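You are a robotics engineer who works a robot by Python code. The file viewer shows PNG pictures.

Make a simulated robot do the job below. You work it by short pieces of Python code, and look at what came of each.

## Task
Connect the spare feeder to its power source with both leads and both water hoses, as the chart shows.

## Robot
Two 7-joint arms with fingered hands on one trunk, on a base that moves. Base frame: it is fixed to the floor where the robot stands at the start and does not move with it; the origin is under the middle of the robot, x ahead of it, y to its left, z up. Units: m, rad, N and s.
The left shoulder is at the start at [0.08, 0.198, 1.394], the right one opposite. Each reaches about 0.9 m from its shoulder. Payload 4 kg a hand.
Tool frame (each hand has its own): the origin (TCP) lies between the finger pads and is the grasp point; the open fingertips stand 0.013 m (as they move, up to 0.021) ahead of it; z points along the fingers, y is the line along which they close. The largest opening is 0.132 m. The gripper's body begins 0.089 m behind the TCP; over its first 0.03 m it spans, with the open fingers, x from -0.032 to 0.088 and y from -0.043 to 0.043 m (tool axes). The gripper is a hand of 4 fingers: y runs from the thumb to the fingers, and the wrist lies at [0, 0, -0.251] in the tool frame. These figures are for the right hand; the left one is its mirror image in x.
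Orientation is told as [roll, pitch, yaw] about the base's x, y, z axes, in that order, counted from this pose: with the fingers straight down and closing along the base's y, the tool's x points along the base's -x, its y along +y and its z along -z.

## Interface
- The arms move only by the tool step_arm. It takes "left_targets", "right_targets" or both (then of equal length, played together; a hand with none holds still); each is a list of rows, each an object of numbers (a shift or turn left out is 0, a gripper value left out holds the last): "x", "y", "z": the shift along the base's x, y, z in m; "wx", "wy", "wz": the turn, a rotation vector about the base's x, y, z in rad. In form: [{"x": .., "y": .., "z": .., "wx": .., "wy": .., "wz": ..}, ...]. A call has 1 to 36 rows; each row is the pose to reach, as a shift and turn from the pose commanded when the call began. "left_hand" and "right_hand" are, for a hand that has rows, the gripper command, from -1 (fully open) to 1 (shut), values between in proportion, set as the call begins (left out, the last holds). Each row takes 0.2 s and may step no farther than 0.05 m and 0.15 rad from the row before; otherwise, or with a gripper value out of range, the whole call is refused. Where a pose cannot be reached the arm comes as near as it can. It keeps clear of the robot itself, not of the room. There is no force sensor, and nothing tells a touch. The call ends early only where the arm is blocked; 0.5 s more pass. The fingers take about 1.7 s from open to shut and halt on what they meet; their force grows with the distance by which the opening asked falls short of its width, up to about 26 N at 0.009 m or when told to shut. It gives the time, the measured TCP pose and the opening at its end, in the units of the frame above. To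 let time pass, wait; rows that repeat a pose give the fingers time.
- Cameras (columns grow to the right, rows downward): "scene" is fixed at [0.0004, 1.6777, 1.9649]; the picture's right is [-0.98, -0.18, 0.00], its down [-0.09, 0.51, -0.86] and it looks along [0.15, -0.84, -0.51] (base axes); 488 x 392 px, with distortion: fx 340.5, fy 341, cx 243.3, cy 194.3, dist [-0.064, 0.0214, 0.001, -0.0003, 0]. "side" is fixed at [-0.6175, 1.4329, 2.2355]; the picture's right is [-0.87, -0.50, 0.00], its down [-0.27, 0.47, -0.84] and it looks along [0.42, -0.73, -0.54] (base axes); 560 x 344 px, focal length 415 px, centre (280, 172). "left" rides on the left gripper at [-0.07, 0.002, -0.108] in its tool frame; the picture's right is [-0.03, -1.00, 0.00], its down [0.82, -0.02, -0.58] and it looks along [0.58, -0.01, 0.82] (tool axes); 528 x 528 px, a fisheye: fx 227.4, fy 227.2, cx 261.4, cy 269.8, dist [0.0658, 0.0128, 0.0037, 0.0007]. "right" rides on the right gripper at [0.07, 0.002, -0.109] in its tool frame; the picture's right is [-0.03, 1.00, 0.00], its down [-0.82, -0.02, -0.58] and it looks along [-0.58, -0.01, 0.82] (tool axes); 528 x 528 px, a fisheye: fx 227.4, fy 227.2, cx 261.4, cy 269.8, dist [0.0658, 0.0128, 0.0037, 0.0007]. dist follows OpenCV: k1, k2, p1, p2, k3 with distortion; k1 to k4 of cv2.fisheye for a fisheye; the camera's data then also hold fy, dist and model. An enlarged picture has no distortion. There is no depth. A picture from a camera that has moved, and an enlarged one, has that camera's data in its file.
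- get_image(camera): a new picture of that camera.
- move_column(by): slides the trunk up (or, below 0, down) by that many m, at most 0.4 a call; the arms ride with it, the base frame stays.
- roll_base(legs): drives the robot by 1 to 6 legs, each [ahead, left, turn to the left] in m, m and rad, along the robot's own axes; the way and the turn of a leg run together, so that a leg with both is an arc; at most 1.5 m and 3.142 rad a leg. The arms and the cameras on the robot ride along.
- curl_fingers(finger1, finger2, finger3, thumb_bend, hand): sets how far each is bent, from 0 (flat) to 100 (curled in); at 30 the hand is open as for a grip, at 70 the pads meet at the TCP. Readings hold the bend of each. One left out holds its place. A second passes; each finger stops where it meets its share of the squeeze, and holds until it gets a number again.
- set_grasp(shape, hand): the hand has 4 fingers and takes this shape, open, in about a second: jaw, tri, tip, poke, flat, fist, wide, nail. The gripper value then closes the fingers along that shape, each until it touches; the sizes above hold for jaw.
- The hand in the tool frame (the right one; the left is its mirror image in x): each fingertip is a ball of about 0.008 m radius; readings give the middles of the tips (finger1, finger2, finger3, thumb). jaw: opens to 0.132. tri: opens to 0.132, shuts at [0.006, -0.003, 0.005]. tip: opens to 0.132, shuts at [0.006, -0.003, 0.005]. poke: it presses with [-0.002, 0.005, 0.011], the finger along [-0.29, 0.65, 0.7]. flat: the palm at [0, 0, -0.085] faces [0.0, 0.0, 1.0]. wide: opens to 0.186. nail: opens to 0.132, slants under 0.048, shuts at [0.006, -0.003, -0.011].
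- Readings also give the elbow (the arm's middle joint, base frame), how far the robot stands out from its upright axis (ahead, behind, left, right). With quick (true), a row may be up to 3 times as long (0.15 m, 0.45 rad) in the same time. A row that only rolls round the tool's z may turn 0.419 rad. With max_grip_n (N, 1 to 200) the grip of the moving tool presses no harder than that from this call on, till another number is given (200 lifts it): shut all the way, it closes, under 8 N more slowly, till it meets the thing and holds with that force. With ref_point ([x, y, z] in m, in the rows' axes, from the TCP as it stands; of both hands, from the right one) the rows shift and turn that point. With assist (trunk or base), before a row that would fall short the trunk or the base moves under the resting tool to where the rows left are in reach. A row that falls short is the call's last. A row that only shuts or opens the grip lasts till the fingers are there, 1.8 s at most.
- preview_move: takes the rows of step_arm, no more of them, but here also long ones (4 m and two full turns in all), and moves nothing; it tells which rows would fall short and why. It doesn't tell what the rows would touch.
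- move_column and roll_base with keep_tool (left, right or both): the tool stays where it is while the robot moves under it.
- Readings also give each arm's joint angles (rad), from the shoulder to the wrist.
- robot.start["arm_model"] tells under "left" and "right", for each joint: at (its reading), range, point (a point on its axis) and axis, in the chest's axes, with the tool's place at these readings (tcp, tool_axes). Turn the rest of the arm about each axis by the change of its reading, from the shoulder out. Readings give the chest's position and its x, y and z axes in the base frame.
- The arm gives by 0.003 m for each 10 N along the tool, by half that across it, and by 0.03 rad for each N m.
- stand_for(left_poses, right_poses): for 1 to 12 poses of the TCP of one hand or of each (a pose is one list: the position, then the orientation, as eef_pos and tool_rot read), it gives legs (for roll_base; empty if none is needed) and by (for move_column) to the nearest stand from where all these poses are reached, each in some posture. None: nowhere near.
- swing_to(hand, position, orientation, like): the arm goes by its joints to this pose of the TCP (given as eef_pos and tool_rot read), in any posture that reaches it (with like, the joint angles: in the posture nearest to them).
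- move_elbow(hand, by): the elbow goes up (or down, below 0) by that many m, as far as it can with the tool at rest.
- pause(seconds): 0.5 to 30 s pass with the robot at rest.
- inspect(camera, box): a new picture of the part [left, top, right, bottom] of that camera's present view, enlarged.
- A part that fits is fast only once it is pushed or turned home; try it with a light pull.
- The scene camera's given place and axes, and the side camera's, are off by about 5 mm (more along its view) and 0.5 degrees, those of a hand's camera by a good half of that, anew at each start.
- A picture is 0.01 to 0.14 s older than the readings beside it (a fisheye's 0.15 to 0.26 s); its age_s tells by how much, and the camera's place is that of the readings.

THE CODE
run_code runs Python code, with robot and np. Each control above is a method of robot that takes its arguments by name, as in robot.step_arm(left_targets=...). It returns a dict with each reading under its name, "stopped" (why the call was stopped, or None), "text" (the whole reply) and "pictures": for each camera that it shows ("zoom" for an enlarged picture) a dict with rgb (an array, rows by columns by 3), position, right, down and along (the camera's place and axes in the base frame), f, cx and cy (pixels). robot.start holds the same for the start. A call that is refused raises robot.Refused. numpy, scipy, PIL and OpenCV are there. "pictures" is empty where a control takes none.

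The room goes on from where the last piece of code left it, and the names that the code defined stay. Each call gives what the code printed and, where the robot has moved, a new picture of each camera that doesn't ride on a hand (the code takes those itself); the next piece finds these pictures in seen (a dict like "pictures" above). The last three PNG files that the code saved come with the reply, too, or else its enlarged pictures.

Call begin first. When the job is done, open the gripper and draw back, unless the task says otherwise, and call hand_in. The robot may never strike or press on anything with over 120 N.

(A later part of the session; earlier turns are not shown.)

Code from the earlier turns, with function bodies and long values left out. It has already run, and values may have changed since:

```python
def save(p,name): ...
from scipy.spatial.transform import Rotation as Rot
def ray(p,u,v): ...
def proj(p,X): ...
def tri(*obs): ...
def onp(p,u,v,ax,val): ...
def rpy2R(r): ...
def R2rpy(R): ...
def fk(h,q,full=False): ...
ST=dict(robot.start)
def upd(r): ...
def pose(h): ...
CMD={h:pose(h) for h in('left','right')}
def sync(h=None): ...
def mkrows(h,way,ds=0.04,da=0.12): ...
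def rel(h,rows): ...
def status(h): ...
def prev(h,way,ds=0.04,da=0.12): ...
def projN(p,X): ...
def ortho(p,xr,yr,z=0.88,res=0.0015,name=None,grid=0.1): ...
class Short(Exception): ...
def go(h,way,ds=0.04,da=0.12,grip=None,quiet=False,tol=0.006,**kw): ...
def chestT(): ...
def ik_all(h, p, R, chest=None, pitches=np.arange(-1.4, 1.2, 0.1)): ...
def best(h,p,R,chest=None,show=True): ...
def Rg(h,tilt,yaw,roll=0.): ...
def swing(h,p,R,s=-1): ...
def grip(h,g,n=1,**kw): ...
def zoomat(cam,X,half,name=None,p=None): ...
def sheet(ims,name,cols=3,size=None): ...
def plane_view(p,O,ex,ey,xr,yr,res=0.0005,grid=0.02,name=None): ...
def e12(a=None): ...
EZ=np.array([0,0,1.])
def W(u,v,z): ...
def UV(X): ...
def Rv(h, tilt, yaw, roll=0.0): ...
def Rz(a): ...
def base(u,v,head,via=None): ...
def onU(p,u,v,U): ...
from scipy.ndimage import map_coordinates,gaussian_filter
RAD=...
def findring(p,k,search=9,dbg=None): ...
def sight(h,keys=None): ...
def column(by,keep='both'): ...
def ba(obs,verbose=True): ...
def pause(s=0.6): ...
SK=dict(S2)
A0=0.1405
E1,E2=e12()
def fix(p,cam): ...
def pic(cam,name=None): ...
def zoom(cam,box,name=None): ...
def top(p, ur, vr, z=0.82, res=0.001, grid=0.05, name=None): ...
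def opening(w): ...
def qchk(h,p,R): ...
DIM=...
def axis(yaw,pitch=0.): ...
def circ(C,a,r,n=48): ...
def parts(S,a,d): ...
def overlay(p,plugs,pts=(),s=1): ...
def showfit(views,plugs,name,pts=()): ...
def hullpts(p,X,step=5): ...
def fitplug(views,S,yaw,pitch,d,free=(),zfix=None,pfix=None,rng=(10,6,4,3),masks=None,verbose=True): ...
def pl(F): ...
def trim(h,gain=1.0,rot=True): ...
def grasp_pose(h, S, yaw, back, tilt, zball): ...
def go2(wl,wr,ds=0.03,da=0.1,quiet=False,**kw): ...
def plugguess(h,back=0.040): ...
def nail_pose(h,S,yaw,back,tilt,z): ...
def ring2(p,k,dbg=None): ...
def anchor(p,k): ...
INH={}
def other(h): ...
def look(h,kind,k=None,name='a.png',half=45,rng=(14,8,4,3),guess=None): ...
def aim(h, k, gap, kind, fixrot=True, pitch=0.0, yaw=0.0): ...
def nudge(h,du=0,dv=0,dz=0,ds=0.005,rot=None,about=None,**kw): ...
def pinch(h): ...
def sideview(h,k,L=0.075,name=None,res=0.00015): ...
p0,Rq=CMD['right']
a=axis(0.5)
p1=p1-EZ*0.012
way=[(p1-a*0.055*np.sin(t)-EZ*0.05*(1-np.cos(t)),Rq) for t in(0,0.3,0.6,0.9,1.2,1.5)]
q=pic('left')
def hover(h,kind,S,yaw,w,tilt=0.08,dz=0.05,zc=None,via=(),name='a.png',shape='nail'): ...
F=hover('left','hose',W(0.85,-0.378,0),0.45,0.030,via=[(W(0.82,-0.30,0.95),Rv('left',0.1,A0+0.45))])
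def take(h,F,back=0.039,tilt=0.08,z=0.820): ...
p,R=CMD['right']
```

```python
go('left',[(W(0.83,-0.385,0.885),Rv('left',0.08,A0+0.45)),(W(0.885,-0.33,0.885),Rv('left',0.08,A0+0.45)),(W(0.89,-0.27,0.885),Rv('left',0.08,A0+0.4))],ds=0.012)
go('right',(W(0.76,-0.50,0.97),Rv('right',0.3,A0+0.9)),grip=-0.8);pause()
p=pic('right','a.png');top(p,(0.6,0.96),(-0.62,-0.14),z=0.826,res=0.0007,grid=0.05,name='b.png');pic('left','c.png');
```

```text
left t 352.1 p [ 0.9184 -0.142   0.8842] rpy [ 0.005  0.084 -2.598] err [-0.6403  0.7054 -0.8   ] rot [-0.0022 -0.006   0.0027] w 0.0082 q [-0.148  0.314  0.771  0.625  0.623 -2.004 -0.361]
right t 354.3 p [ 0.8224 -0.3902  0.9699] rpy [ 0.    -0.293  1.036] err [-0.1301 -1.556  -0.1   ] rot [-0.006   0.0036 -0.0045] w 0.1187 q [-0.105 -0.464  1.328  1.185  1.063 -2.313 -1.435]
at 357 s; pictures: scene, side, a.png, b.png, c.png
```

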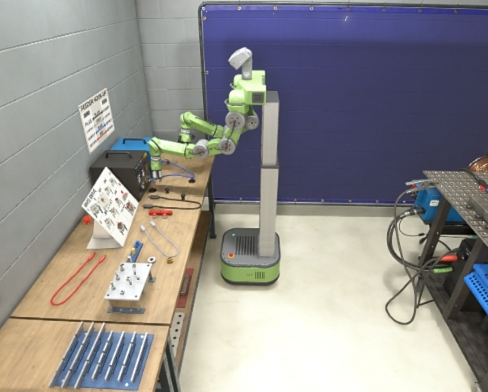

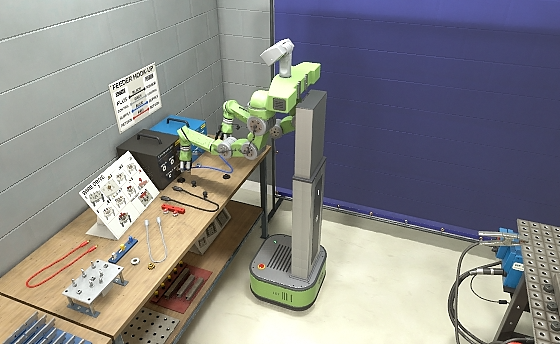

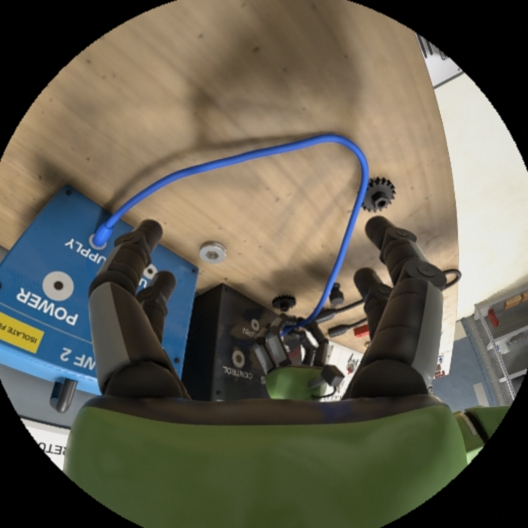

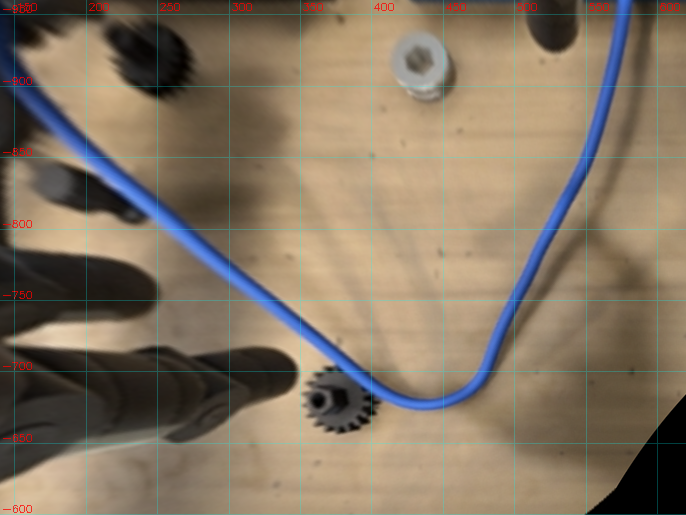

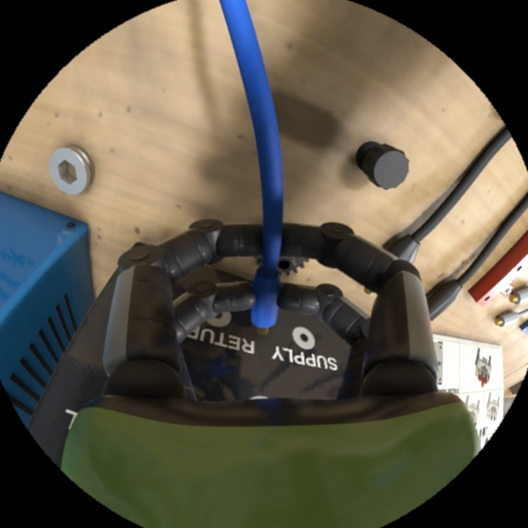

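```python
T=aim('left','sSUP',0.015,'hose',pitch=0.03);print(UV(T[0]),R2rpy(T[1]))
go('left',[(W(0.893,-0.215,0.88),Rv('left',0.1,A0+0.2)),T],ds=0.01,da=0.05)
go('right',[(W(0.85,-0.42,0.95),Rv('right',0.5,A0+1.3)),(W(0.89,-0.345,0.915),Rv('right',0.75,A0+1.55))],grip=opening(0.085),ds=0.025);pause(0.8)
look('left','hose','sSUP');pic('right','b.png');pic('left','c.png');
```

```text
[ 0.8957 -0.1993  0.8644] [-0.0061  0.11   -3.0016]
left t 364.0 p [ 0.9151 -0.0723  0.8629] rpy [-0.004  0.106 -3.002] err [ 0.361  -0.3828 -1.4736] rot [-0.0026  0.0037 -0.0006] w 0.0082 q [-0.002  0.304  0.688  0.702  0.623 -1.93  -0.946]
right t 366.3 p [ 0.9303 -0.2182  0.9151] rpy [ 0.    -0.749  1.691] err [ 0.7568 -1.2336  0.1   ] rot [-0.001  -0.0001  0.0005] w 0.0841 q [-0.145  0.443  0.553  0.623  1.3   -1.799 -2.424]
  ring weak 8
  ring n 105 shift [ 0.1844 -0.8376  0.2536]
S [ 0.9339 -0.2002  0.8749] yaw -0.007 pitch 0.091 {} n 201 med 0.52
  in hand [39.2261  0.5288 -7.8359] [0.9999 0.0083 0.0148]
  tip-socket mm [-14.6074  -0.9728   1.3807] shoulder [-29.5447  -0.8655   0.0145]
at 367 s; pictures: scene, side, a.png, b.png, c.png
```

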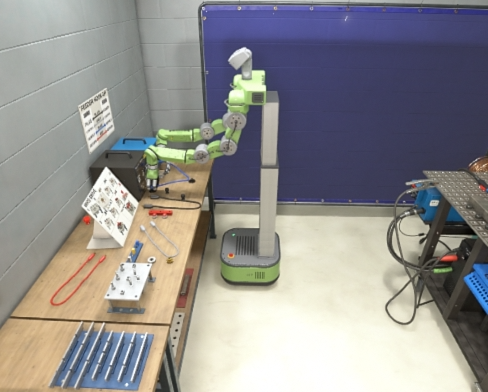

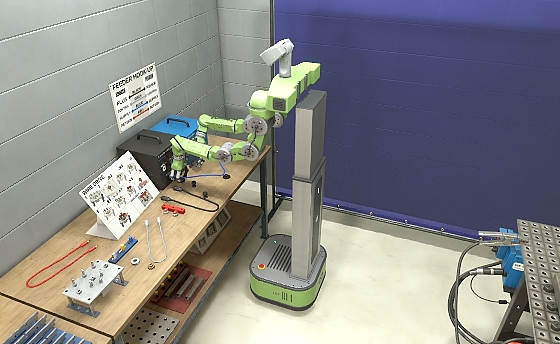

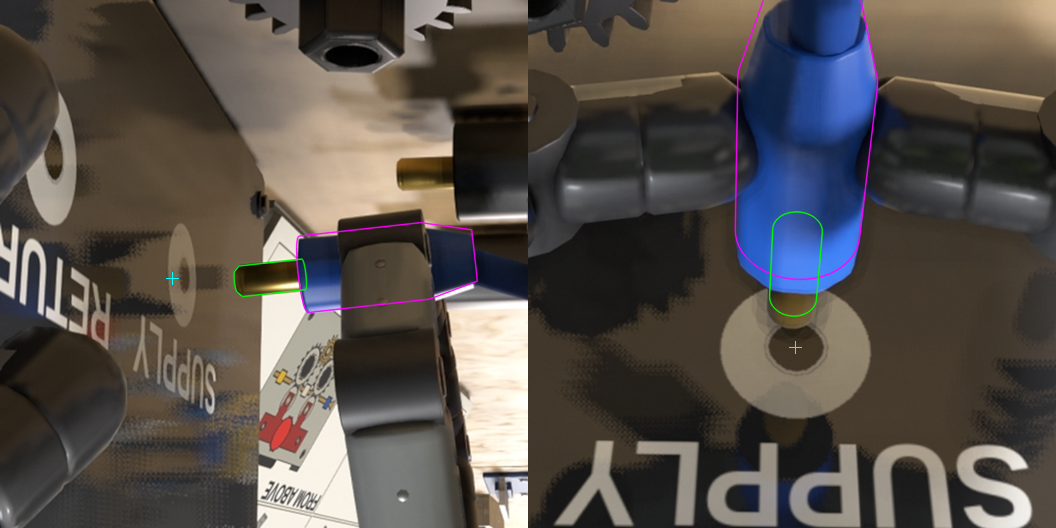

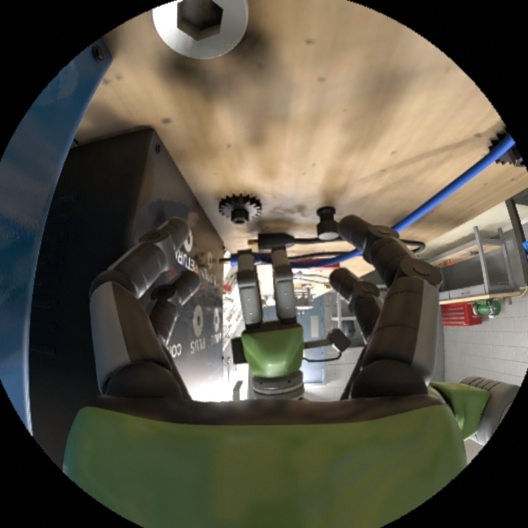

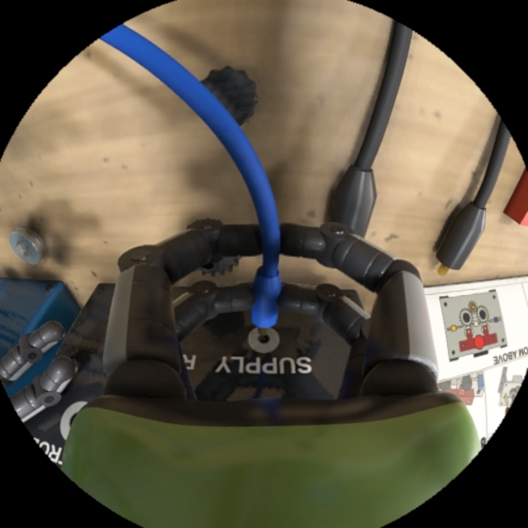

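```python
def anchor(p,k,Rs=22):
    g=gaussian_filter(np.log(np.asarray(p['rgb']).astype(float).min(2)+25),1.2);gy,gx=np.gradient(g)
    th=np.linspace(0,2*np.pi,120,endpoint=False)
    def ring(r):return projN(p,SK[k]+r*(np.cos(th)[:,None]*E2+np.sin(th)[:,None]*EZ))
    uv=ring(RAD[k][0]/1000);t=np.roll(uv,-1,0)-np.roll(uv,1,0);n=np.stack([t[:,1],-t[:,0]],1);n/=np.linalg.norm(n,axis=1)[:,None]
    if np.mean(np.sum(n*(uv-uv.mean(0)),1))<0:n=-n
    def sc(d):
        P=uv+d;a=-(map_coordinates(gx,[P[:,1],P[:,0]],order=1)*n[:,0]+map_coordinates(gy,[P[:,1],P[:,0]],order=1)*n[:,1])
        return np.clip(a,0,None)**0.5
    D=[np.array([i,j],float) for i in range(-Rs,Rs+1) for j in range(-Rs,Rs+1)];d=max(D,key=lambda d:sc(d).sum())
    D=[d+[i,j] for i in np.arange(-1,1.1,.2) for j in np.arange(-1,1.1,.2)];d=max(D,key=lambda d:sc(d).sum())
    m=int((sc(d)>0.12).sum())
    o,r=ray(p,*(proj(p,SK[k])+d));e=SK[k]-o;e=e-r*(r@e)
    q=dict(p);q['position']=p['position']+e;print('  ring n',m,'shift',UV(e)*1000);return q
look('left','hose','sSUP');
```

```text
ring n 120 shift [ 2.0896 -0.372   0.7921]
  ring n 74 shift [ 0.3876 -0.8423  0.5763]
S [ 0.9362 -0.2003  0.8756] yaw -0.024 pitch 0.099 {} n 255 med 0.61
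  in hand [41.5525  0.6449 -8.3007] [0.9997 0.0247 0.0069]
  tip-socket mm [-12.3579  -1.3343   2.2048] shoulder [-27.2803  -0.981    0.7223]
at 367 s; pictures: a.png
```

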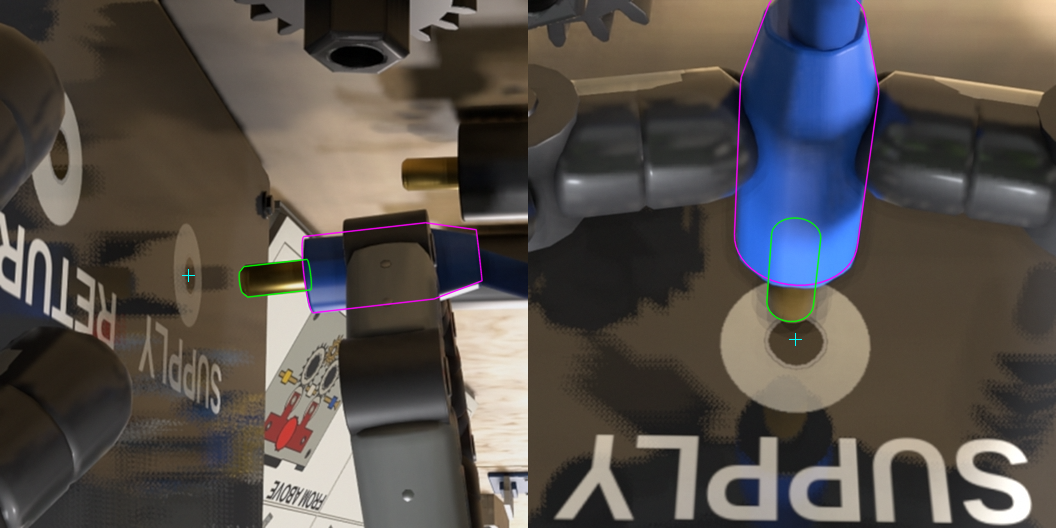

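```python
def tipcmd(h,kind):
    p,R=CMD[h];return p+R@(INH[h][0]+INH[h][1]*DIM[kind]['lp'])
nudge('left',0.009,0.0013,-0.0022,ds=0.003,rot=E2*0.05+EZ*0.024,about=tipcmd('left','hose'));pause(0.8)
look('left','hose','sSUP');
```

```text
left t 368.2 p [ 0.9229 -0.0711  0.8639] rpy [-0.005  0.057 -2.977] err [-0.1035 -0.3157 -1.0561] rot [-0.0022  0.0027  0.0005] w 0.0082 q [-0.002  0.412  0.634  0.609  0.625 -1.943 -0.916]
  ring n 120 shift [ 2.1001 -0.4421  0.5335]
  ring n 92 shift [ 0.0682 -0.2573  0.0772]
S [ 0.9459 -0.1986  0.8743] yaw 0.008 pitch 0.044 {} n 212 med 0.7
  in hand [42.7044 -0.2116 -8.1207] [0.9998 0.0166 0.0129]
  tip-socket mm [-2.6191  0.8361  0.0764] shoulder [-17.6042   0.7237  -0.5842]
at 369 s; pictures: scene, side, a.png
```

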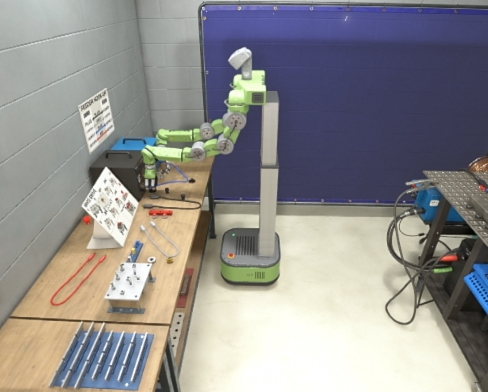

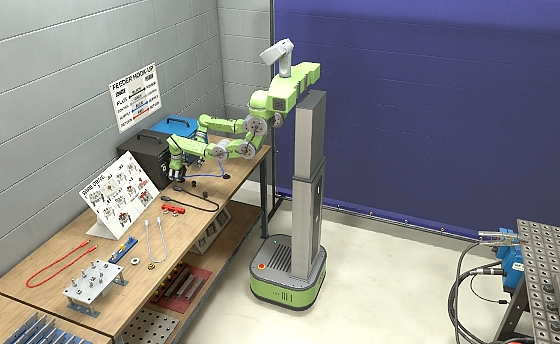

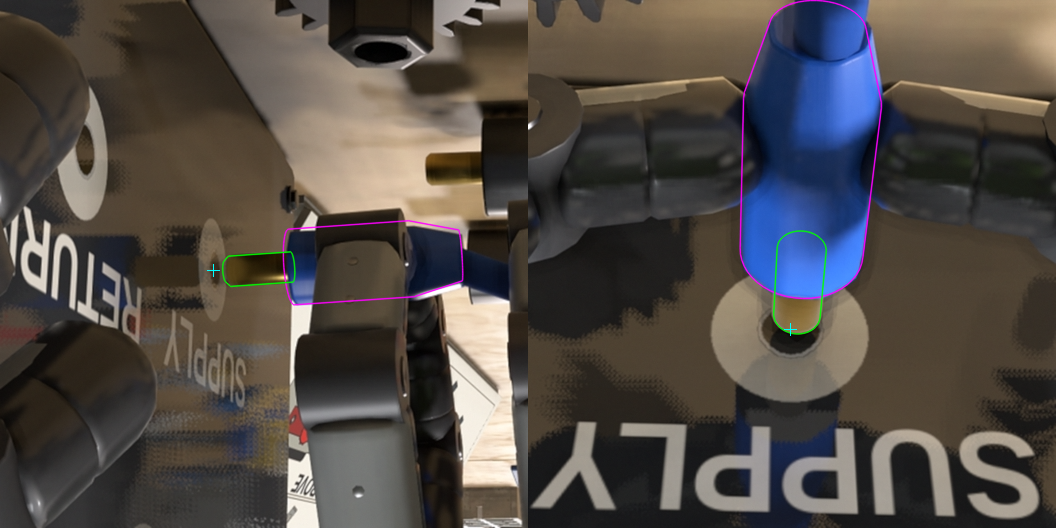

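```python
nudge('left',0.001,-0.0008,0,ds=0.002)
nudge('left',0.009,0,0.0003,ds=0.003);pause(0.8)
print('   u',UV(pose('left')[0])*1000,UV(CMD['left'][0])*1000)
sideview('left','sSUP',name='a.png');
```

```text
left t 369.5 p [ 0.9249 -0.0709  0.8641] rpy [-0.003  0.057 -2.977] err [ 0.7943  0.5363 -0.8561] rot [-0.0041  0.0024  0.0004] w 0.0082 q [-0.003  0.421  0.625  0.602  0.623 -1.937 -0.916]
left t 370.8 p [ 0.9322 -0.0701  0.863 ] rpy [-0.005  0.057 -2.979] err [-0.817   0.076  -2.2561] rot [-0.0022  0.0027 -0.0015] w 0.0082 q [-0.003  0.473  0.585  0.572  0.609 -1.911 -0.932]
   u [ 913.1975 -199.9529  863.    ] [ 913.9958 -200.1425  865.2561]
  ring n 105 shift [ 2.1097 -0.4385  0.5671]
  ring n 64 shift [0.5362 0.7741 0.7763]
at 372 s; pictures: scene, side, a.png
```

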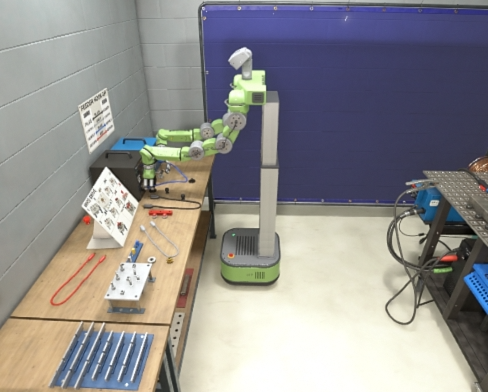

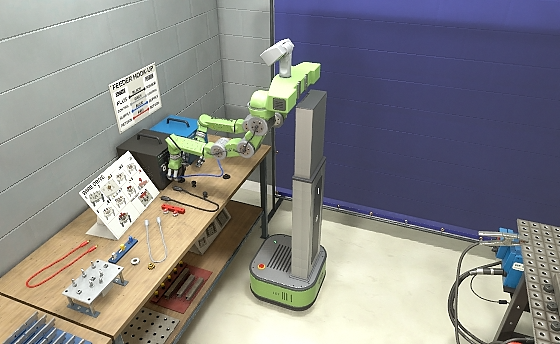

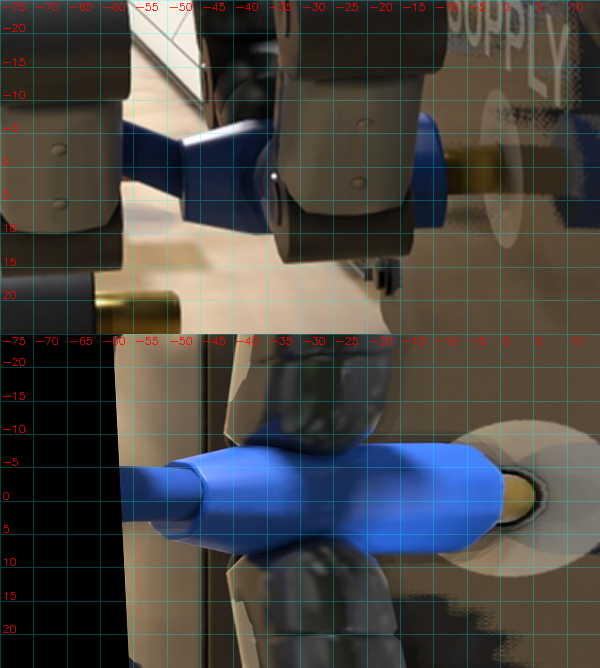

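```python
def home(h,remain,dtilt=0.07,dz=0.0025,maxlag=0.013,n=14):
    u0=UV(pose(h)[0])[0]
    for i in range(n):
        f=1/5 if i<5 else 0
        nudge(h,0.002,0,dz*f,ds=0.002,tol=0.03,rot=-E2*dtilt*f,about=pinch(h),quiet=True)
        u=UV(pose(h)[0]);c=UV(CMD[h][0]);print('   adv %.1f lag %.1f'%((u[0]-u0)*1000,(c[0]-u[0])*1000),(u-c)[1:]*1000,ST[h+'_gripper_width'])
        if u[0]-u0>remain-0.0008 and c[0]-u[0]>0.004: print('home');break
        if c[0]-u[0]>maxlag: print('lag limit');break
home('left',0.0095);pause();sideview('left','sSUP',name='a.png');
```

```text
adv 3.2 lag -0.2 [ 0.4486 -2.0609] 0.0079
   adv 3.6 lag 1.5 [ 0.5907 -2.6678] 0.0079
   adv 4.2 lag 3.0 [ 0.5066 -3.8766] 0.0079
   adv 5.0 lag 4.4 [ 1.1017 -3.6875] 0.0079
   adv 5.9 lag 5.6 [ 1.1737 -3.9006] 0.0079
   adv 6.6 lag 7.0 [ 0.2696 -3.6006] 0.0079
   adv 11.8 lag 3.7 [ 0.2345 -3.8006] 0.0079
   adv 11.9 lag 5.6 [ 0.2205 -3.6006] 0.0079
home
  ring n 62 shift [ 1.7111 -0.6185 -0.5208]
  ring n 70 shift [-0.4438  0.8532 -0.5287]
at 376 s; pictures: scene, side, a.png
```

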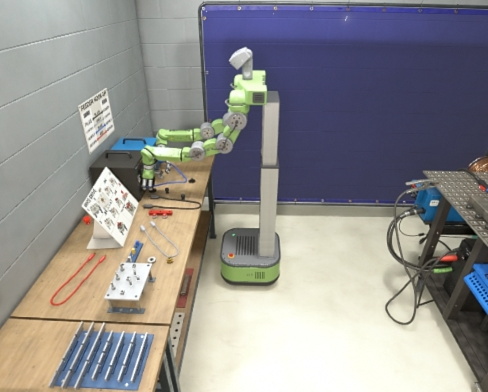

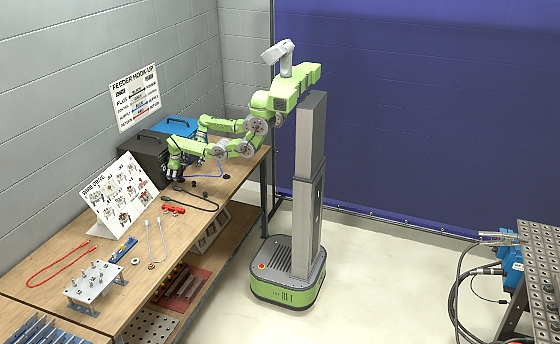

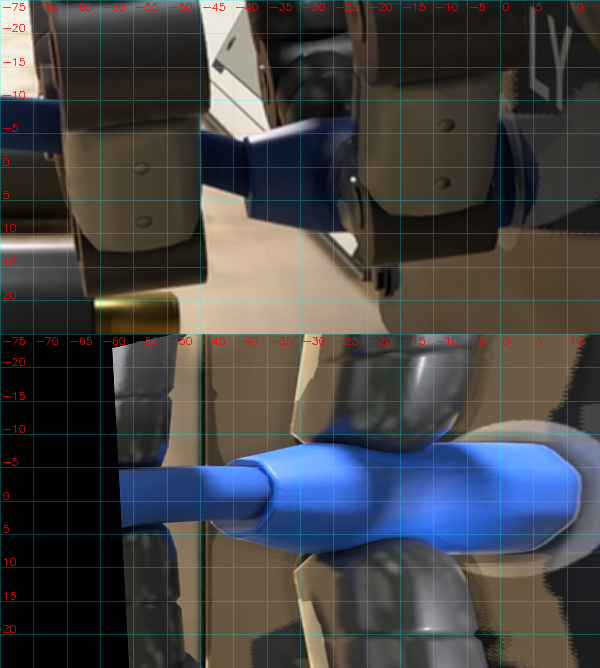

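```python
def pulltest(h,d=0.004):
    u=UV(pose(h)[0]);c=UV(CMD[h][0]);nudge(h,*(u-c),ds=0.003,tol=0.03,quiet=True);u0=UV(pose(h)[0])[0]
    nudge(h,-d,0,0,ds=0.002,tol=0.03,quiet=True);pause(0.5);print('pull: hand moved %.1f of %.1f'%((u0-UV(pose(h)[0])[0])*1000,d*1000))
    nudge(h,d,0,0,ds=0.004,tol=0.03,quiet=True)
pulltest('left')
go('right',(W(0.84,-0.45,0.96),Rv('right',0.4,A0+1.2)),ds=0.025)
grip('left',opening(0.02),n=2);grip('left',opening(0.045),n=2)
nudge('left',-0.012,0,0.04,ds=0.01)
go('left',(W(0.82,-0.2,0.98),Rv('left',0.2,A0-0.2)),ds=0.02);pause(0.8)
p=pic('left','a.png');q=pic('right','b.png');zoom('scene',[130,140,210,220],'c.png');
```

```text
pull: hand moved 0.5 of 4.0
right t 381.1 p [ 0.8954 -0.3287  0.96  ] rpy [-0.002 -0.397  1.342] err [ 0.6601 -0.7663  0.    ] rot [-0.0033 -0.0011  0.0007] w 0.0841 q [-0.119 -0.019  1.059  0.909  1.107 -2.162 -1.801]
left grip 0.696969696969697 w 0.0218 bend [67.0, 69.0, 70.0, 54.0] tips [[-0.018, 0.0212, -0.0101], [0.0178, 0.0191, -0.0104], [0.0181, -0.0187, -0.0113], [-0.0176, -0.0179, -0.0112]]
left grip 0.31818181818181823 w 0.0439 bend [58.0, 60.0, 60.0, 44.0] tips [[-0.0179, 0.0339, -0.0116], [0.0173, 0.03, -0.0106], [0.0179, -0.031, -0.0105], [-0.0181, -0.0296, -0.0112]]
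left t 385.9 p [ 0.9337 -0.069   0.9024] rpy [-0.004  0.129 -2.978] err [ 1.4818  1.0805 -0.3   ] rot [-0.0012  0.0008 -0.0007] w 0.0433 q [-0.003  0.353  0.733  0.688  0.663 -2.016 -0.878]
left t 387.9 p [ 0.8413 -0.0826  0.9788] rpy [0.001 0.203 3.079] err [ 1.3726  0.5979 -1.2   ] rot [-0.0012 -0.0029 -0.0033] w 0.0433 q [ 0.026 -0.18   1.225  1.021  0.946 -2.381 -0.885]
at 389 s; pictures: scene, side, a.png, b.png, c.png
```

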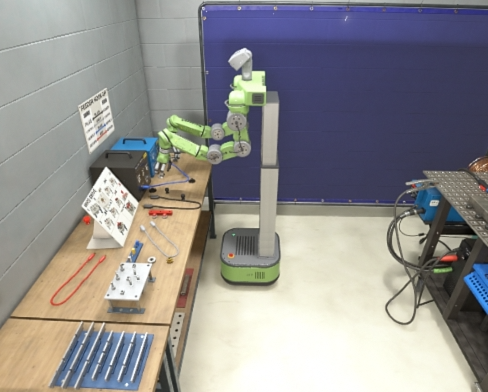

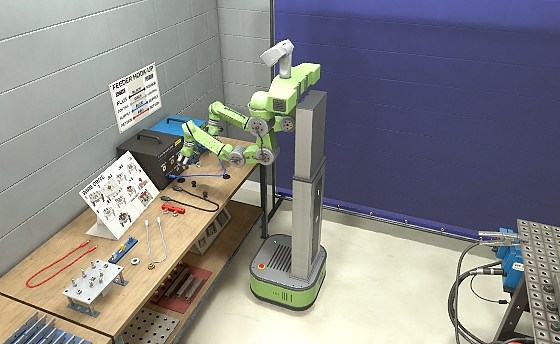

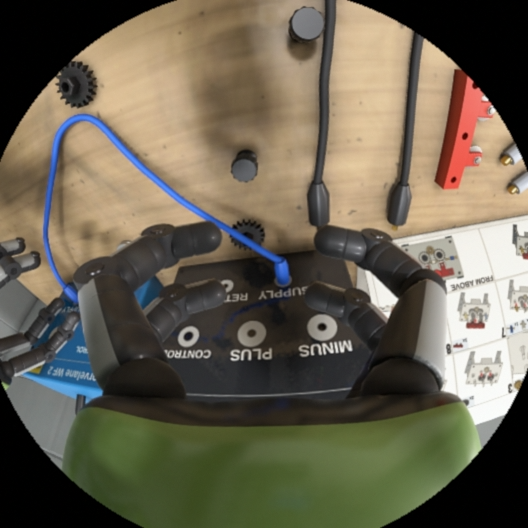

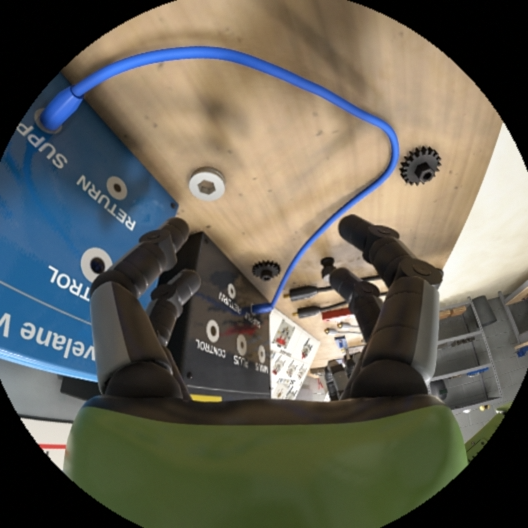

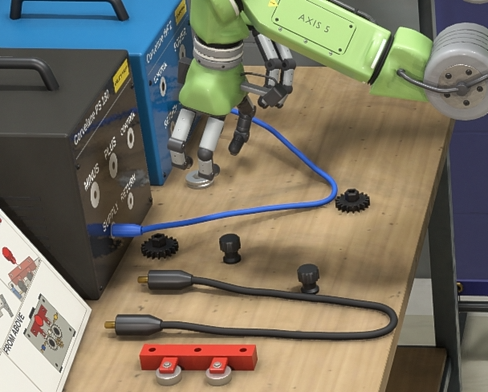

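```python
column(0.05,keep=None)
go2((W(0.76,-0.2,1.06),Rv('left',0.3,A0)),(W(0.76,-0.58,1.06),Rv('right',0.3,A0)))
base(0.27,0.50,A0)
pause();p=pic('left','a.png');q=pic('right','c.png')
a=top(p,(0.56,1.2),(0.3,1.1),z=0.826,res=0.001);b=top(q,(0.56,1.2),(0.0,0.8),z=0.826,res=0.001);sheet([a,b],'b.png',2)
```

```text
None [0.327, -0.3559, 1.3789]
left t 393.0 p [ 0.7794 -0.0929  1.0608] rpy [ 0.001  0.298 -3.002] err [-1.1187 -1.2998  0.8   ] rot [-0.0012  0.0018 -0.0012] w 0.0433 q [-0.002 -0.555  1.44   1.302  0.927 -2.421 -0.644]
right t 393.0 p [ 0.831  -0.4675  1.0614] rpy [-0.005 -0.297  0.139] err [-2.7332  0.3557  1.4   ] rot [-0.0052  0.0023 -0.003 ] w 0.0841 q [-0.049 -0.625  1.555  1.211  0.843 -2.332 -0.663]
[[0.0005053098972337133, 0.8985038180810394, 0.0]]
 None [0.1971, 0.5266, 0.14] [0.2716 0.4979 1.3761]
at 398 s; pictures: scene, side, a.png, c.png, b.png
```

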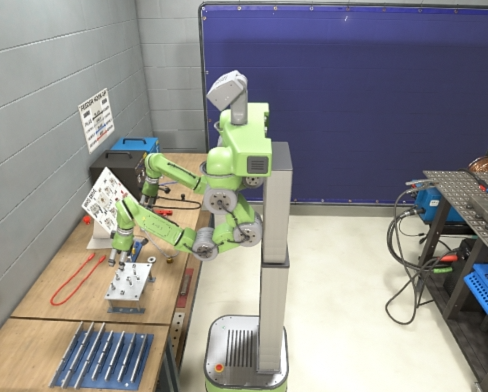

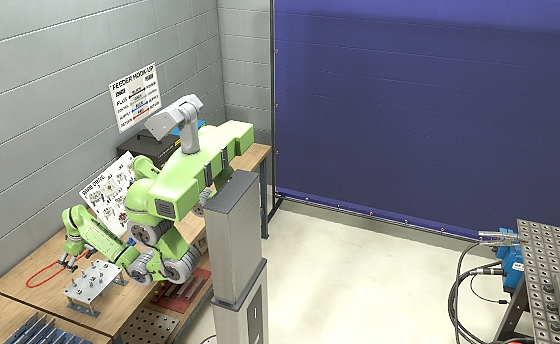

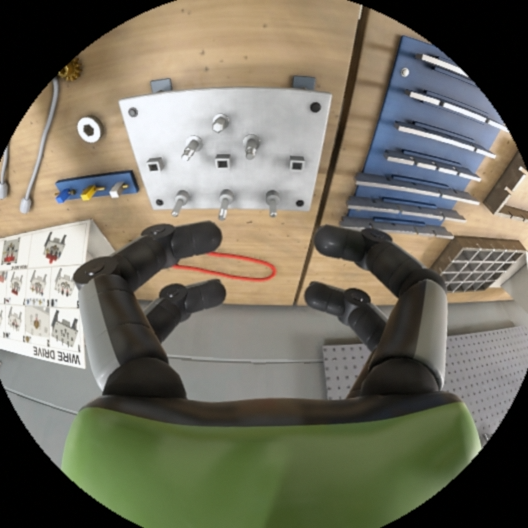

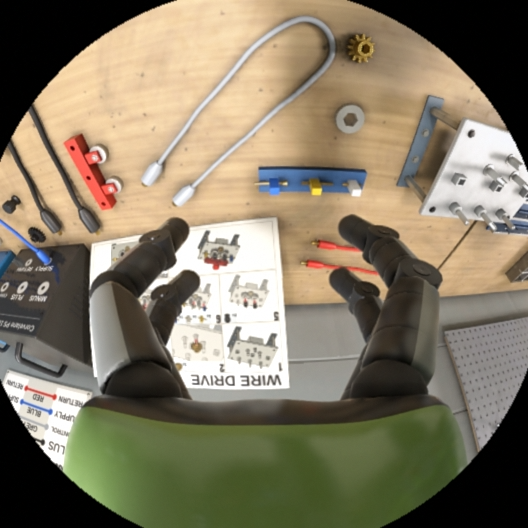

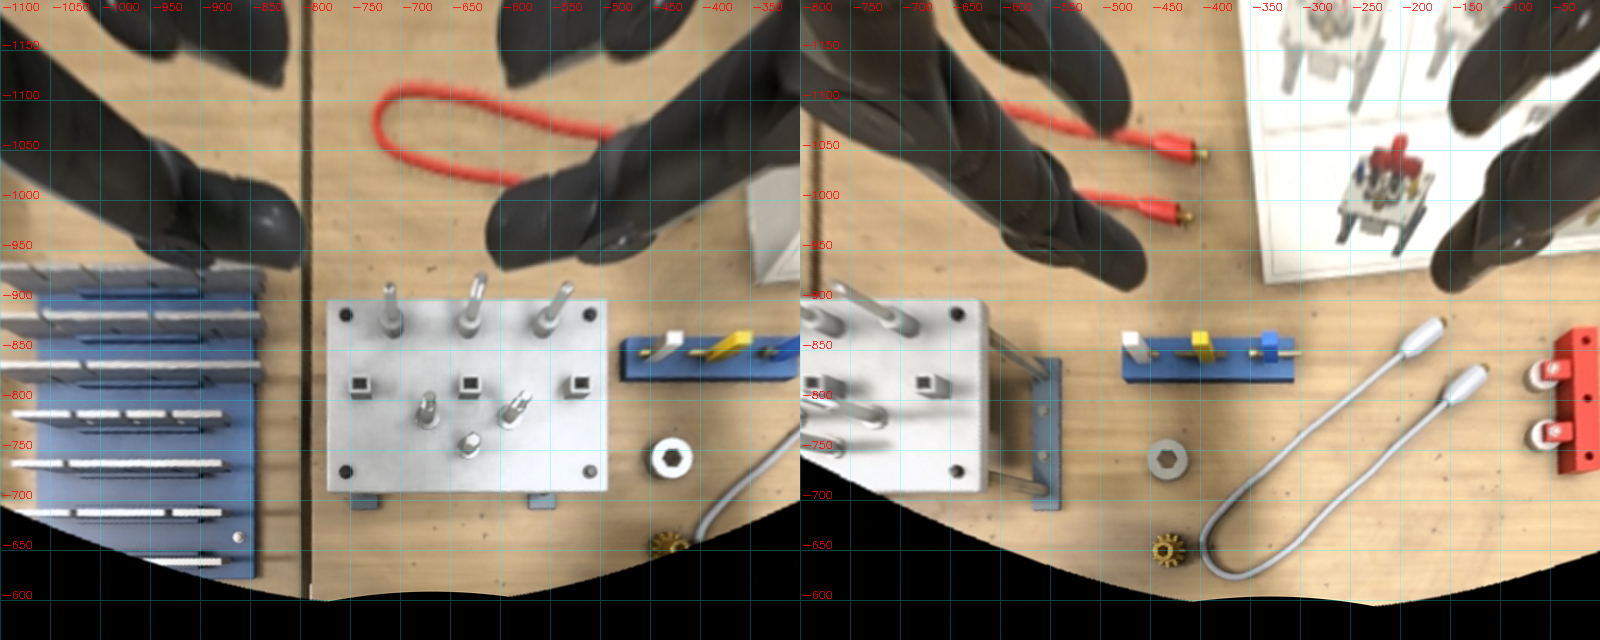

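```python
for zc in(1.38,1.3,1.25,1.2):
    ch=(W(0.30,0.60,zc),Rot.from_euler('z',A0).as_matrix())
    for h,u in(('right',0.992),('left',1.01),('left',1.03)):
        b=best(h,W(u,0.46,0.82),Rv(h,0.08,A0-1.75),ch,show=False);print(zc,h,u,{s:(round(float(x[0]),2),x[2].round(2)) for s,x in b.items()})
```

```text
1.38 right 0.992 {}
1.38 left 1.01 {}
1.38 left 1.03 {}
1.3 right 0.992 {}
1.3 left 1.01 {}
1.3 left 1.03 {}
1.25 right 0.992 {}
1.25 left 1.01 {}
1.25 left 1.03 {}
1.2 right 0.992 {1: (0.28, array([-0.12,  1.14, -0.11,  0.64,  2.35,  2.09,  2.72])), -1: (0.35, array([-0.12,  1.14, -0.11,  0.64,  0.64, -2.09,  1.01]))}
1.2 left 1.01 {}
1.2 left 1.03 {}
at 398 s; pictures: none, as the robot has not moved
```

```python
print('pin top',UV(tri((p,175,214),(q,463,222))[0]),'plate corner',UV(tri((p,133,112),(q,471,134))[0]),UV(tri((p,160,202),(q,432,210))[0]),'strip',UV(tri((p,113,193),(q,355,190))[0]))
def plan(h,P,R,ch):
    o=[x for x in ik_all(h,P,R,ch,np.arange(-1.4,1.2,0.04)) if x[2][5]<0]
    if not o: print(h,'none');return
    for x in(o[0],max(o,key=lambda x:x[0]),o[-1]):
        pts=fk(h,x[2],True)[2];print('  ',h,'m %.2f'%x[0],x[2].round(2),'elbow',UV(ch[0]+ch[1]@pts[3]).round(3))
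for zc in(1.22,1.18,1.14):
    ch=(W(0.31,0.60,zc),Rot.from_euler('z',A0).as_matrix());print(zc)
    plan('right',W(0.992,0.46,0.82),Rv('right',0.08,A0-1.75),ch)
    plan('right',W(0.992,0.46,0.88),Rv('right',0.08,A0-1.75),ch)
    plan('left',W(0.96,0.72,1.02),Rv('left',0.9,A0-0.6),ch)
```

```text
pin top [0.8199 0.5907 0.9432] plate corner [0.7112 0.5577 0.91  ] [0.8277 0.5581 0.9093] strip [0.839  0.4521 0.8576]
1.22
   right m 0.08 [-0.13  0.98  0.39  0.11  0.5  -1.83  0.89] elbow [0.697 0.442 1.131]
   right m 0.53 [-0.13  0.99  0.1   0.56  0.62 -2.06  0.99] elbow [0.691 0.441 1.082]
   right m 0.53 [-0.13  0.99  0.1   0.56  0.62 -2.06  0.99] elbow [0.691 0.441 1.082]
   right m 0.04 [-0.13  0.96  0.58  0.07  0.59 -2.    0.96] elbow [0.692 0.441 1.154]
   right m 0.54 [-0.13  0.98  0.18  0.65  0.78 -2.32  1.14] elbow [0.693 0.442 1.093]
   right m 0.20 [-0.13  1.17 -0.25  0.93  0.82 -2.39  1.19] elbow [0.695 0.442 1.081]
   left m 0.05 [ 0.08 -0.26  1.61  0.74  1.01 -1.61 -1.68] elbow [0.516 0.808 1.056]
   left m 0.87 [ 0.08  0.18  0.68  1.55  1.17 -1.99 -1.35] elbow [0.568 0.813 0.973]
   left m 0.71 [ 0.08  0.4   0.25  1.83  1.23 -2.1  -1.25] elbow [0.585 0.814 0.955]
1.18
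   right m 0.04 [-0.13  0.96  0.53  0.08  0.56 -1.94  0.94] elbow [0.693 0.442 1.107]
   right m 0.57 [-0.13  0.99  0.12  0.66  0.73 -2.25  1.1 ] elbow [0.692 0.441 1.045]
   right m 0.57 [-0.13  0.99  0.12  0.66  0.73 -2.25  1.1 ] elbow [0.692 0.441 1.045]
   right m 0.04 [-0.13  0.98  0.63  0.08  0.65 -2.12  1.02] elbow [0.691 0.441 1.13 ]
   right m 0.47 [-0.13  0.96  0.37  0.51  0.82 -2.39  1.19] elbow [0.695 0.442 1.081]
   right m 0.04 [-0.13  1.3  -0.41  1.04  0.94 -2.55  1.3 ] elbow [0.7   0.442 1.057]
   left m 0.00 [ 0.08 -0.19  1.66  0.7   1.04 -1.7  -1.61] elbow [0.526 0.809 1.034]
   left m 0.77 [ 0.08  0.22  0.77  1.5   1.23 -2.1  -1.25] elbow [0.585 0.814 0.955]
   left m 0.54 [ 0.08  0.59  0.08  1.94  1.35 -2.26 -1.09] elbow [0.612 0.816 0.931]
1.14
   right m 0.04 [-0.13  0.96  0.61  0.07  0.62 -2.06  0.99] elbow [0.691 0.441 1.082]
   right m 0.47 [-0.13  0.95  0.36  0.51  0.78 -2.32  1.14] elbow [0.693 0.442 1.033]
   right m 0.08 [-0.13  1.25 -0.38  1.01  0.88 -2.47  1.24] elbow [0.697 0.442 1.009]
   right m 0.06 [-0.13  1.02  0.65  0.1   0.73 -2.25  1.1 ] elbow [0.692 0.441 1.105]
   right m 0.38 [-0.13  1.    0.47  0.42  0.88 -2.47  1.24] elbow [0.697 0.442 1.069]
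   right m 0.10 [-0.13  1.32 -0.35  1.04  1.12 -2.76  1.47] elbow [0.706 0.443 1.033]
   left m 0.06 [ 0.08 -0.07  1.6   0.76  1.1  -1.84 -1.48] elbow [0.545 0.811 1.002]
   left m 0.70 [ 0.08  0.22  0.96  1.34  1.27 -2.15 -1.2 ] elbow [0.593 0.815 0.947]
   left m 0.48 [ 0.08  0.62  0.22  1.86  1.44 -2.38 -0.96] elbow [0.633 0.818 0.917]
at 398 s; pictures: none, as the robot has not moved
```

```python
base(0.308,0.60,A0)
upd(robot.set_grasp(shape='nail',hand='right'))
go2((W(0.90,0.78,1.05),Rv('left',0.8,A0-0.5)),(W(0.86,0.44,1.0),Rv('right',0.15,A0-0.9)))
go('right',(W(0.88,0.46,0.98),Rv('right',0.1,A0-1.75)),grip=opening(0.03))
column(1.22-ST['chest position'][2])
status('left');status('right');print(UV(np.array(ST['left_elbow'])),UV(np.array(ST['right_elbow'])))
go('left',(W(0.96,0.72,1.03),Rv('left',0.8,A0-0.9)),grip=-0.8)
F=hover('right','hose',W(0.985,0.42,0),-1.75,0.030,via=[(W(0.97,0.46,0.95),Rv('right',0.08,A0-1.75))]);pic('left','b.png');
```

```text
[[0.03901573444503596, 0.10671919159395986, 0.0]]
 None [0.2165, 0.6364, 0.139] [0.312 0.604 1.376]
left t 404.5 p [0.7822 0.8958 1.0504] rpy [-0.001  0.802  2.785] err [ 0.2983 -2.5483  0.4   ] rot [-0.     -0.0021  0.0036] w 0.0433 q [ 0.178 -0.342  1.005  1.445  1.004 -1.733 -1.613]
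right t 404.5 p [0.7883 0.5533 0.9989] rpy [-0.003 -0.15  -0.759] err [-1.6088 -2.7971 -1.1   ] rot [-0.0022  0.002   0.0001] w 0.132 q [-0.138 -0.136  1.426  0.592  0.684 -2.264  0.25 ]
right t 406.6 p [0.807  0.5771 0.9798] rpy [-0.001 -0.105 -1.609] err [ 0.089  -1.6008 -0.2   ] rot [-0.005   0.0012  0.0004] w 0.0319 q [-0.157  0.133  1.337  0.25   0.667 -2.183  1.087]
 None [0.2239, 0.6402, 1.3252]
left t 409.8 p [0.7815 0.8962 1.0523] rpy [-0.001  0.802  2.785] err [0. 0. 0.] rot [0. 0. 0.] w 0.0433 q [ 0.18  -0.278  1.026  1.494  1.077 -1.897 -1.477]
right t 409.8 p [0.8066 0.5764 0.9805] rpy [ 0.    -0.105 -1.607] err [0. 0. 0.] rot [0. 0. 0.] w 0.0285 q [-0.157  0.161  1.401  0.251  0.763 -2.335  1.175]
[0.4802 0.8176 1.0656] [0.5819 0.4348 1.1958]
left t 411.2 p [0.8497 0.8472 1.0291] rpy [0.003 0.8   2.38 ] err [-0.0127 -0.1419 -0.9   ] rot [-0.0015  0.0014 -0.0042] w 0.1187 q [ 0.133  0.103  0.855  1.112  1.29  -1.927 -1.806]
right t 413.8 p [0.9176 0.5938 0.882 ] rpy [ 0.004 -0.078 -1.609] err [-0.3869  1.0302  2.    ] rot [ 0.0018 -0.0041  0.0008] w 0.0286 q [-0.12   0.941  0.374  0.152  0.482 -1.791  0.866]
right t 414.5 p [0.9172 0.5922 0.8803] rpy [-0.007 -0.082 -1.61 ] err [-0.7869 -0.5698  0.3   ] rot [-0.0017  0.007  -0.0011] w 0.0286 q [-0.117  0.963  0.353  0.155  0.49  -1.808  0.869]
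S [0.9835 0.4215 0.829 ] yaw -1.808 pitch 0.009 {} n 159 med 0.71
at 415 s; pictures: scene, side, a.png, b.png
```

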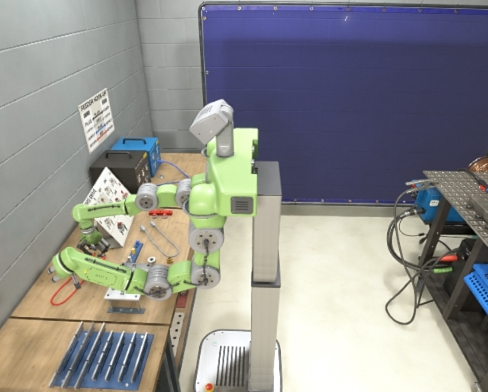

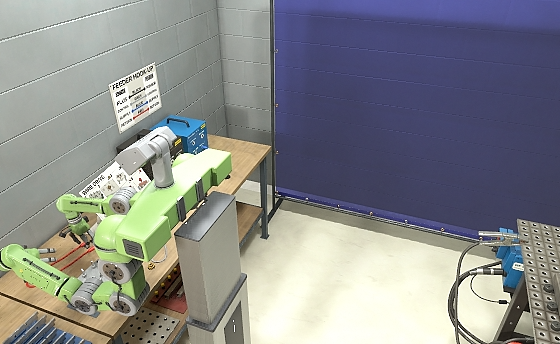

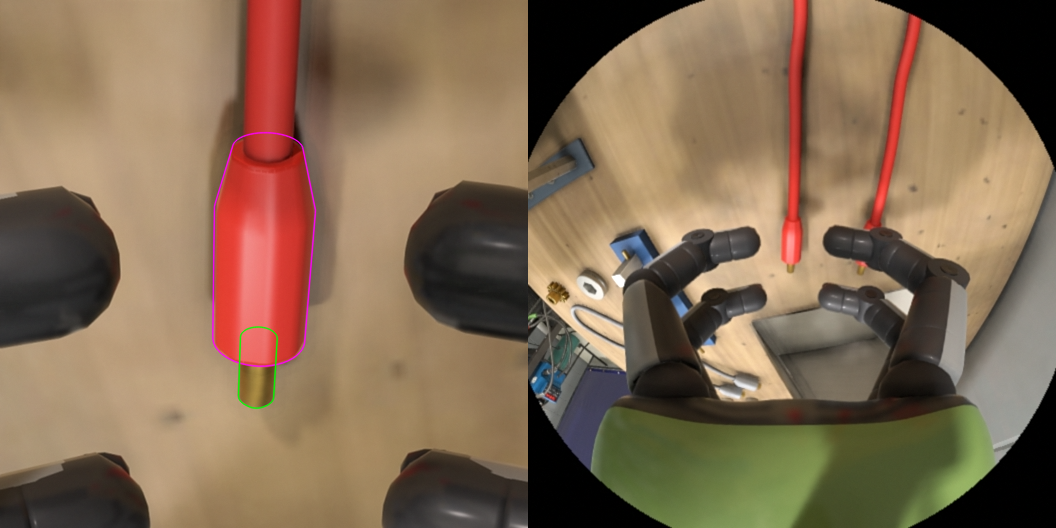

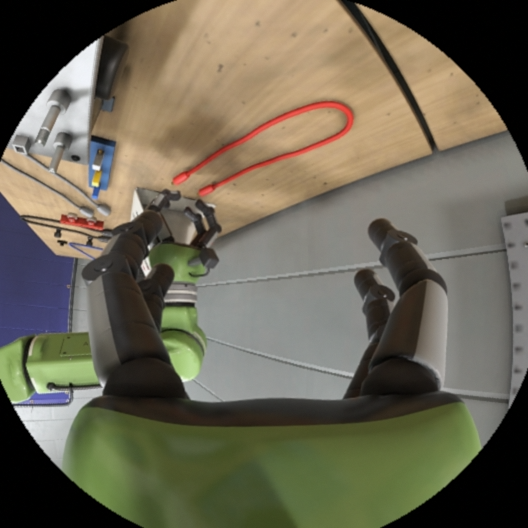

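```python
print(ST['chest position'],ST['trunk travel left (down, up)'])
column(-0.06);print(UV(np.array(ST['left_elbow'])),UV(np.array(ST['right_elbow'])))
F=hover('right','hose',F[0],F[1],0.027)
prev('right',nail_pose('right',F[0],F[1],0.039,0.08,0.82))
```

```text
[0.2241, 0.6402, 1.3035] [-0.712, 0.128]
 None [0.2235, 0.6398, 1.2795]
[0.5707 0.8268 1.0685] [0.6941 0.4424 1.1795]
right t 418.8 p [0.9194 0.5938 0.8815] rpy [-0.003 -0.081 -1.667] err [ 0.8201 -0.1106  1.5   ] rot [-0.0007  0.0031  0.0007] w 0.0276 q [-0.12   0.941  0.424  0.173  0.534 -1.901  0.972]
right t 419.6 p [0.9183 0.5936 0.8786] rpy [ 0.006 -0.08  -1.669] err [-0.2799 -0.3106 -1.4   ] rot [-0.0006 -0.006  -0.0006] w 0.0273 q [-0.12   0.915  0.429  0.211  0.543 -1.918  0.979]
S [0.9833 0.419  0.829 ] yaw -1.809 pitch 0.009 {} n 156 med 0.64
every row is in reach
right fingertips at the last pose, as now bent (base frame): [[0.941, 0.608, 0.829], [0.939, 0.572, 0.832], [0.896, 0.576, 0.832], [0.9, 0.613, 0.829]]
at 420 s; pictures: scene, side, a.png
```

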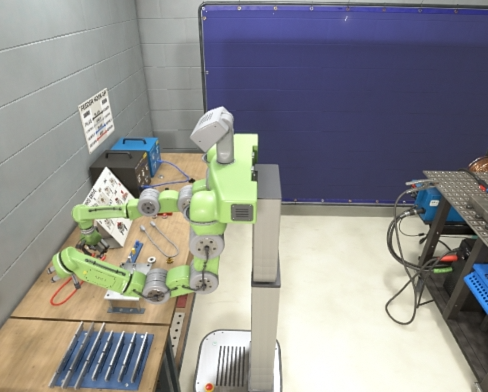

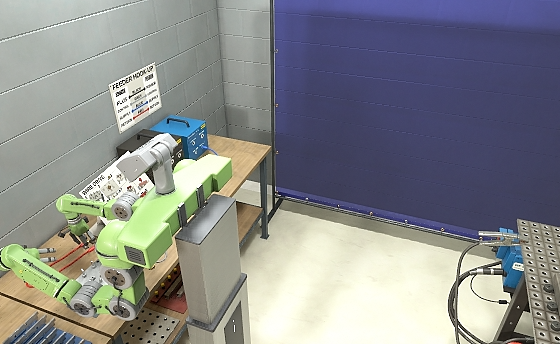

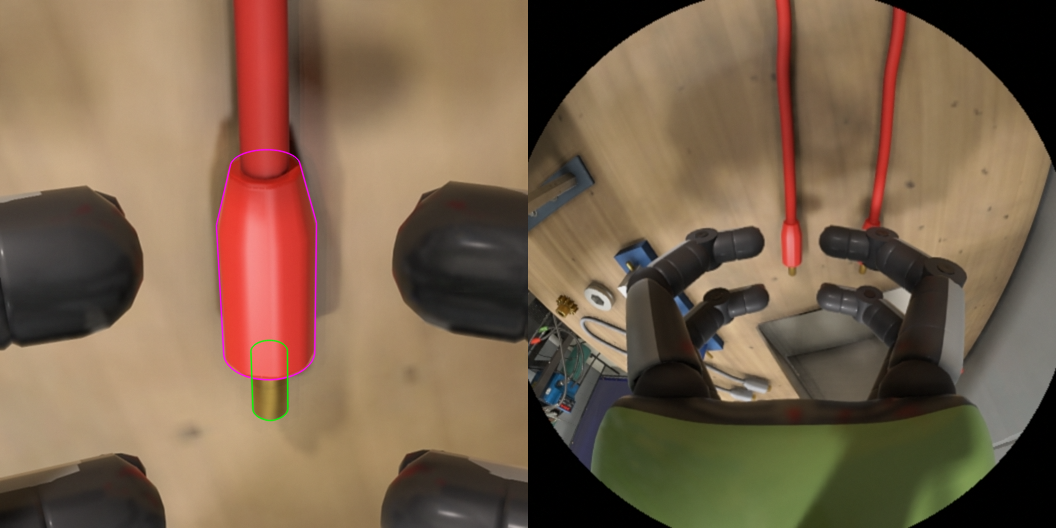

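```python
F=(W(0.9834,0.4202,0.829),F[1],F[2],F[3])
take('right',F);pic('left','b.png');print(ST['chest position'])
```

```text
right t 422.4 p [0.9196 0.5907 0.8183] rpy [ 0.004 -0.08  -1.669] err [ 1.002  -1.0107 -1.7   ] rot [-0.0004 -0.004   0.0002] w 0.0273 q [-0.117  1.007  0.194  0.236  0.464 -1.754  0.908]
right grip 1.0 w 0.0157 bend [72.0, 71.0, 71.0, 56.0] tips [[0.0177, 0.014, -0.0108], [-0.0185, 0.0154, -0.0113], [-0.0179, -0.0156, -0.01], [0.0179, -0.0157, -0.0113]]
right t 424.0 p [0.9195 0.5908 0.818 ] rpy [ 0.004 -0.079 -1.669] err [ 0.902  -0.9107 -2.    ] rot [ 0.0006 -0.0041  0.0002] w 0.0084 q [-0.117  1.007  0.194  0.236  0.466 -1.752  0.908]
right t 425.7 p [0.9177 0.5913 0.8552] rpy [ 0.004 -0.08  -1.669] err [-0.898  -0.4107  0.2   ] rot [-0.0004 -0.004   0.0002] w 0.0081 q [-0.117  0.92   0.387  0.232  0.532 -1.895  0.967]
[[0.0178, 0.0091, -0.0105], [-0.018, 0.0131, -0.0112], [-0.0186, -0.0138, -0.0112], [0.0191, -0.0108, -0.011]]
(array([-0.0387,  0.    , -0.0059]), array([-0.9968,  0.    ,  0.0799]))
[0.2249, 0.6391, 1.2638]
at 427 s; pictures: scene, side, a.png, b.png
```

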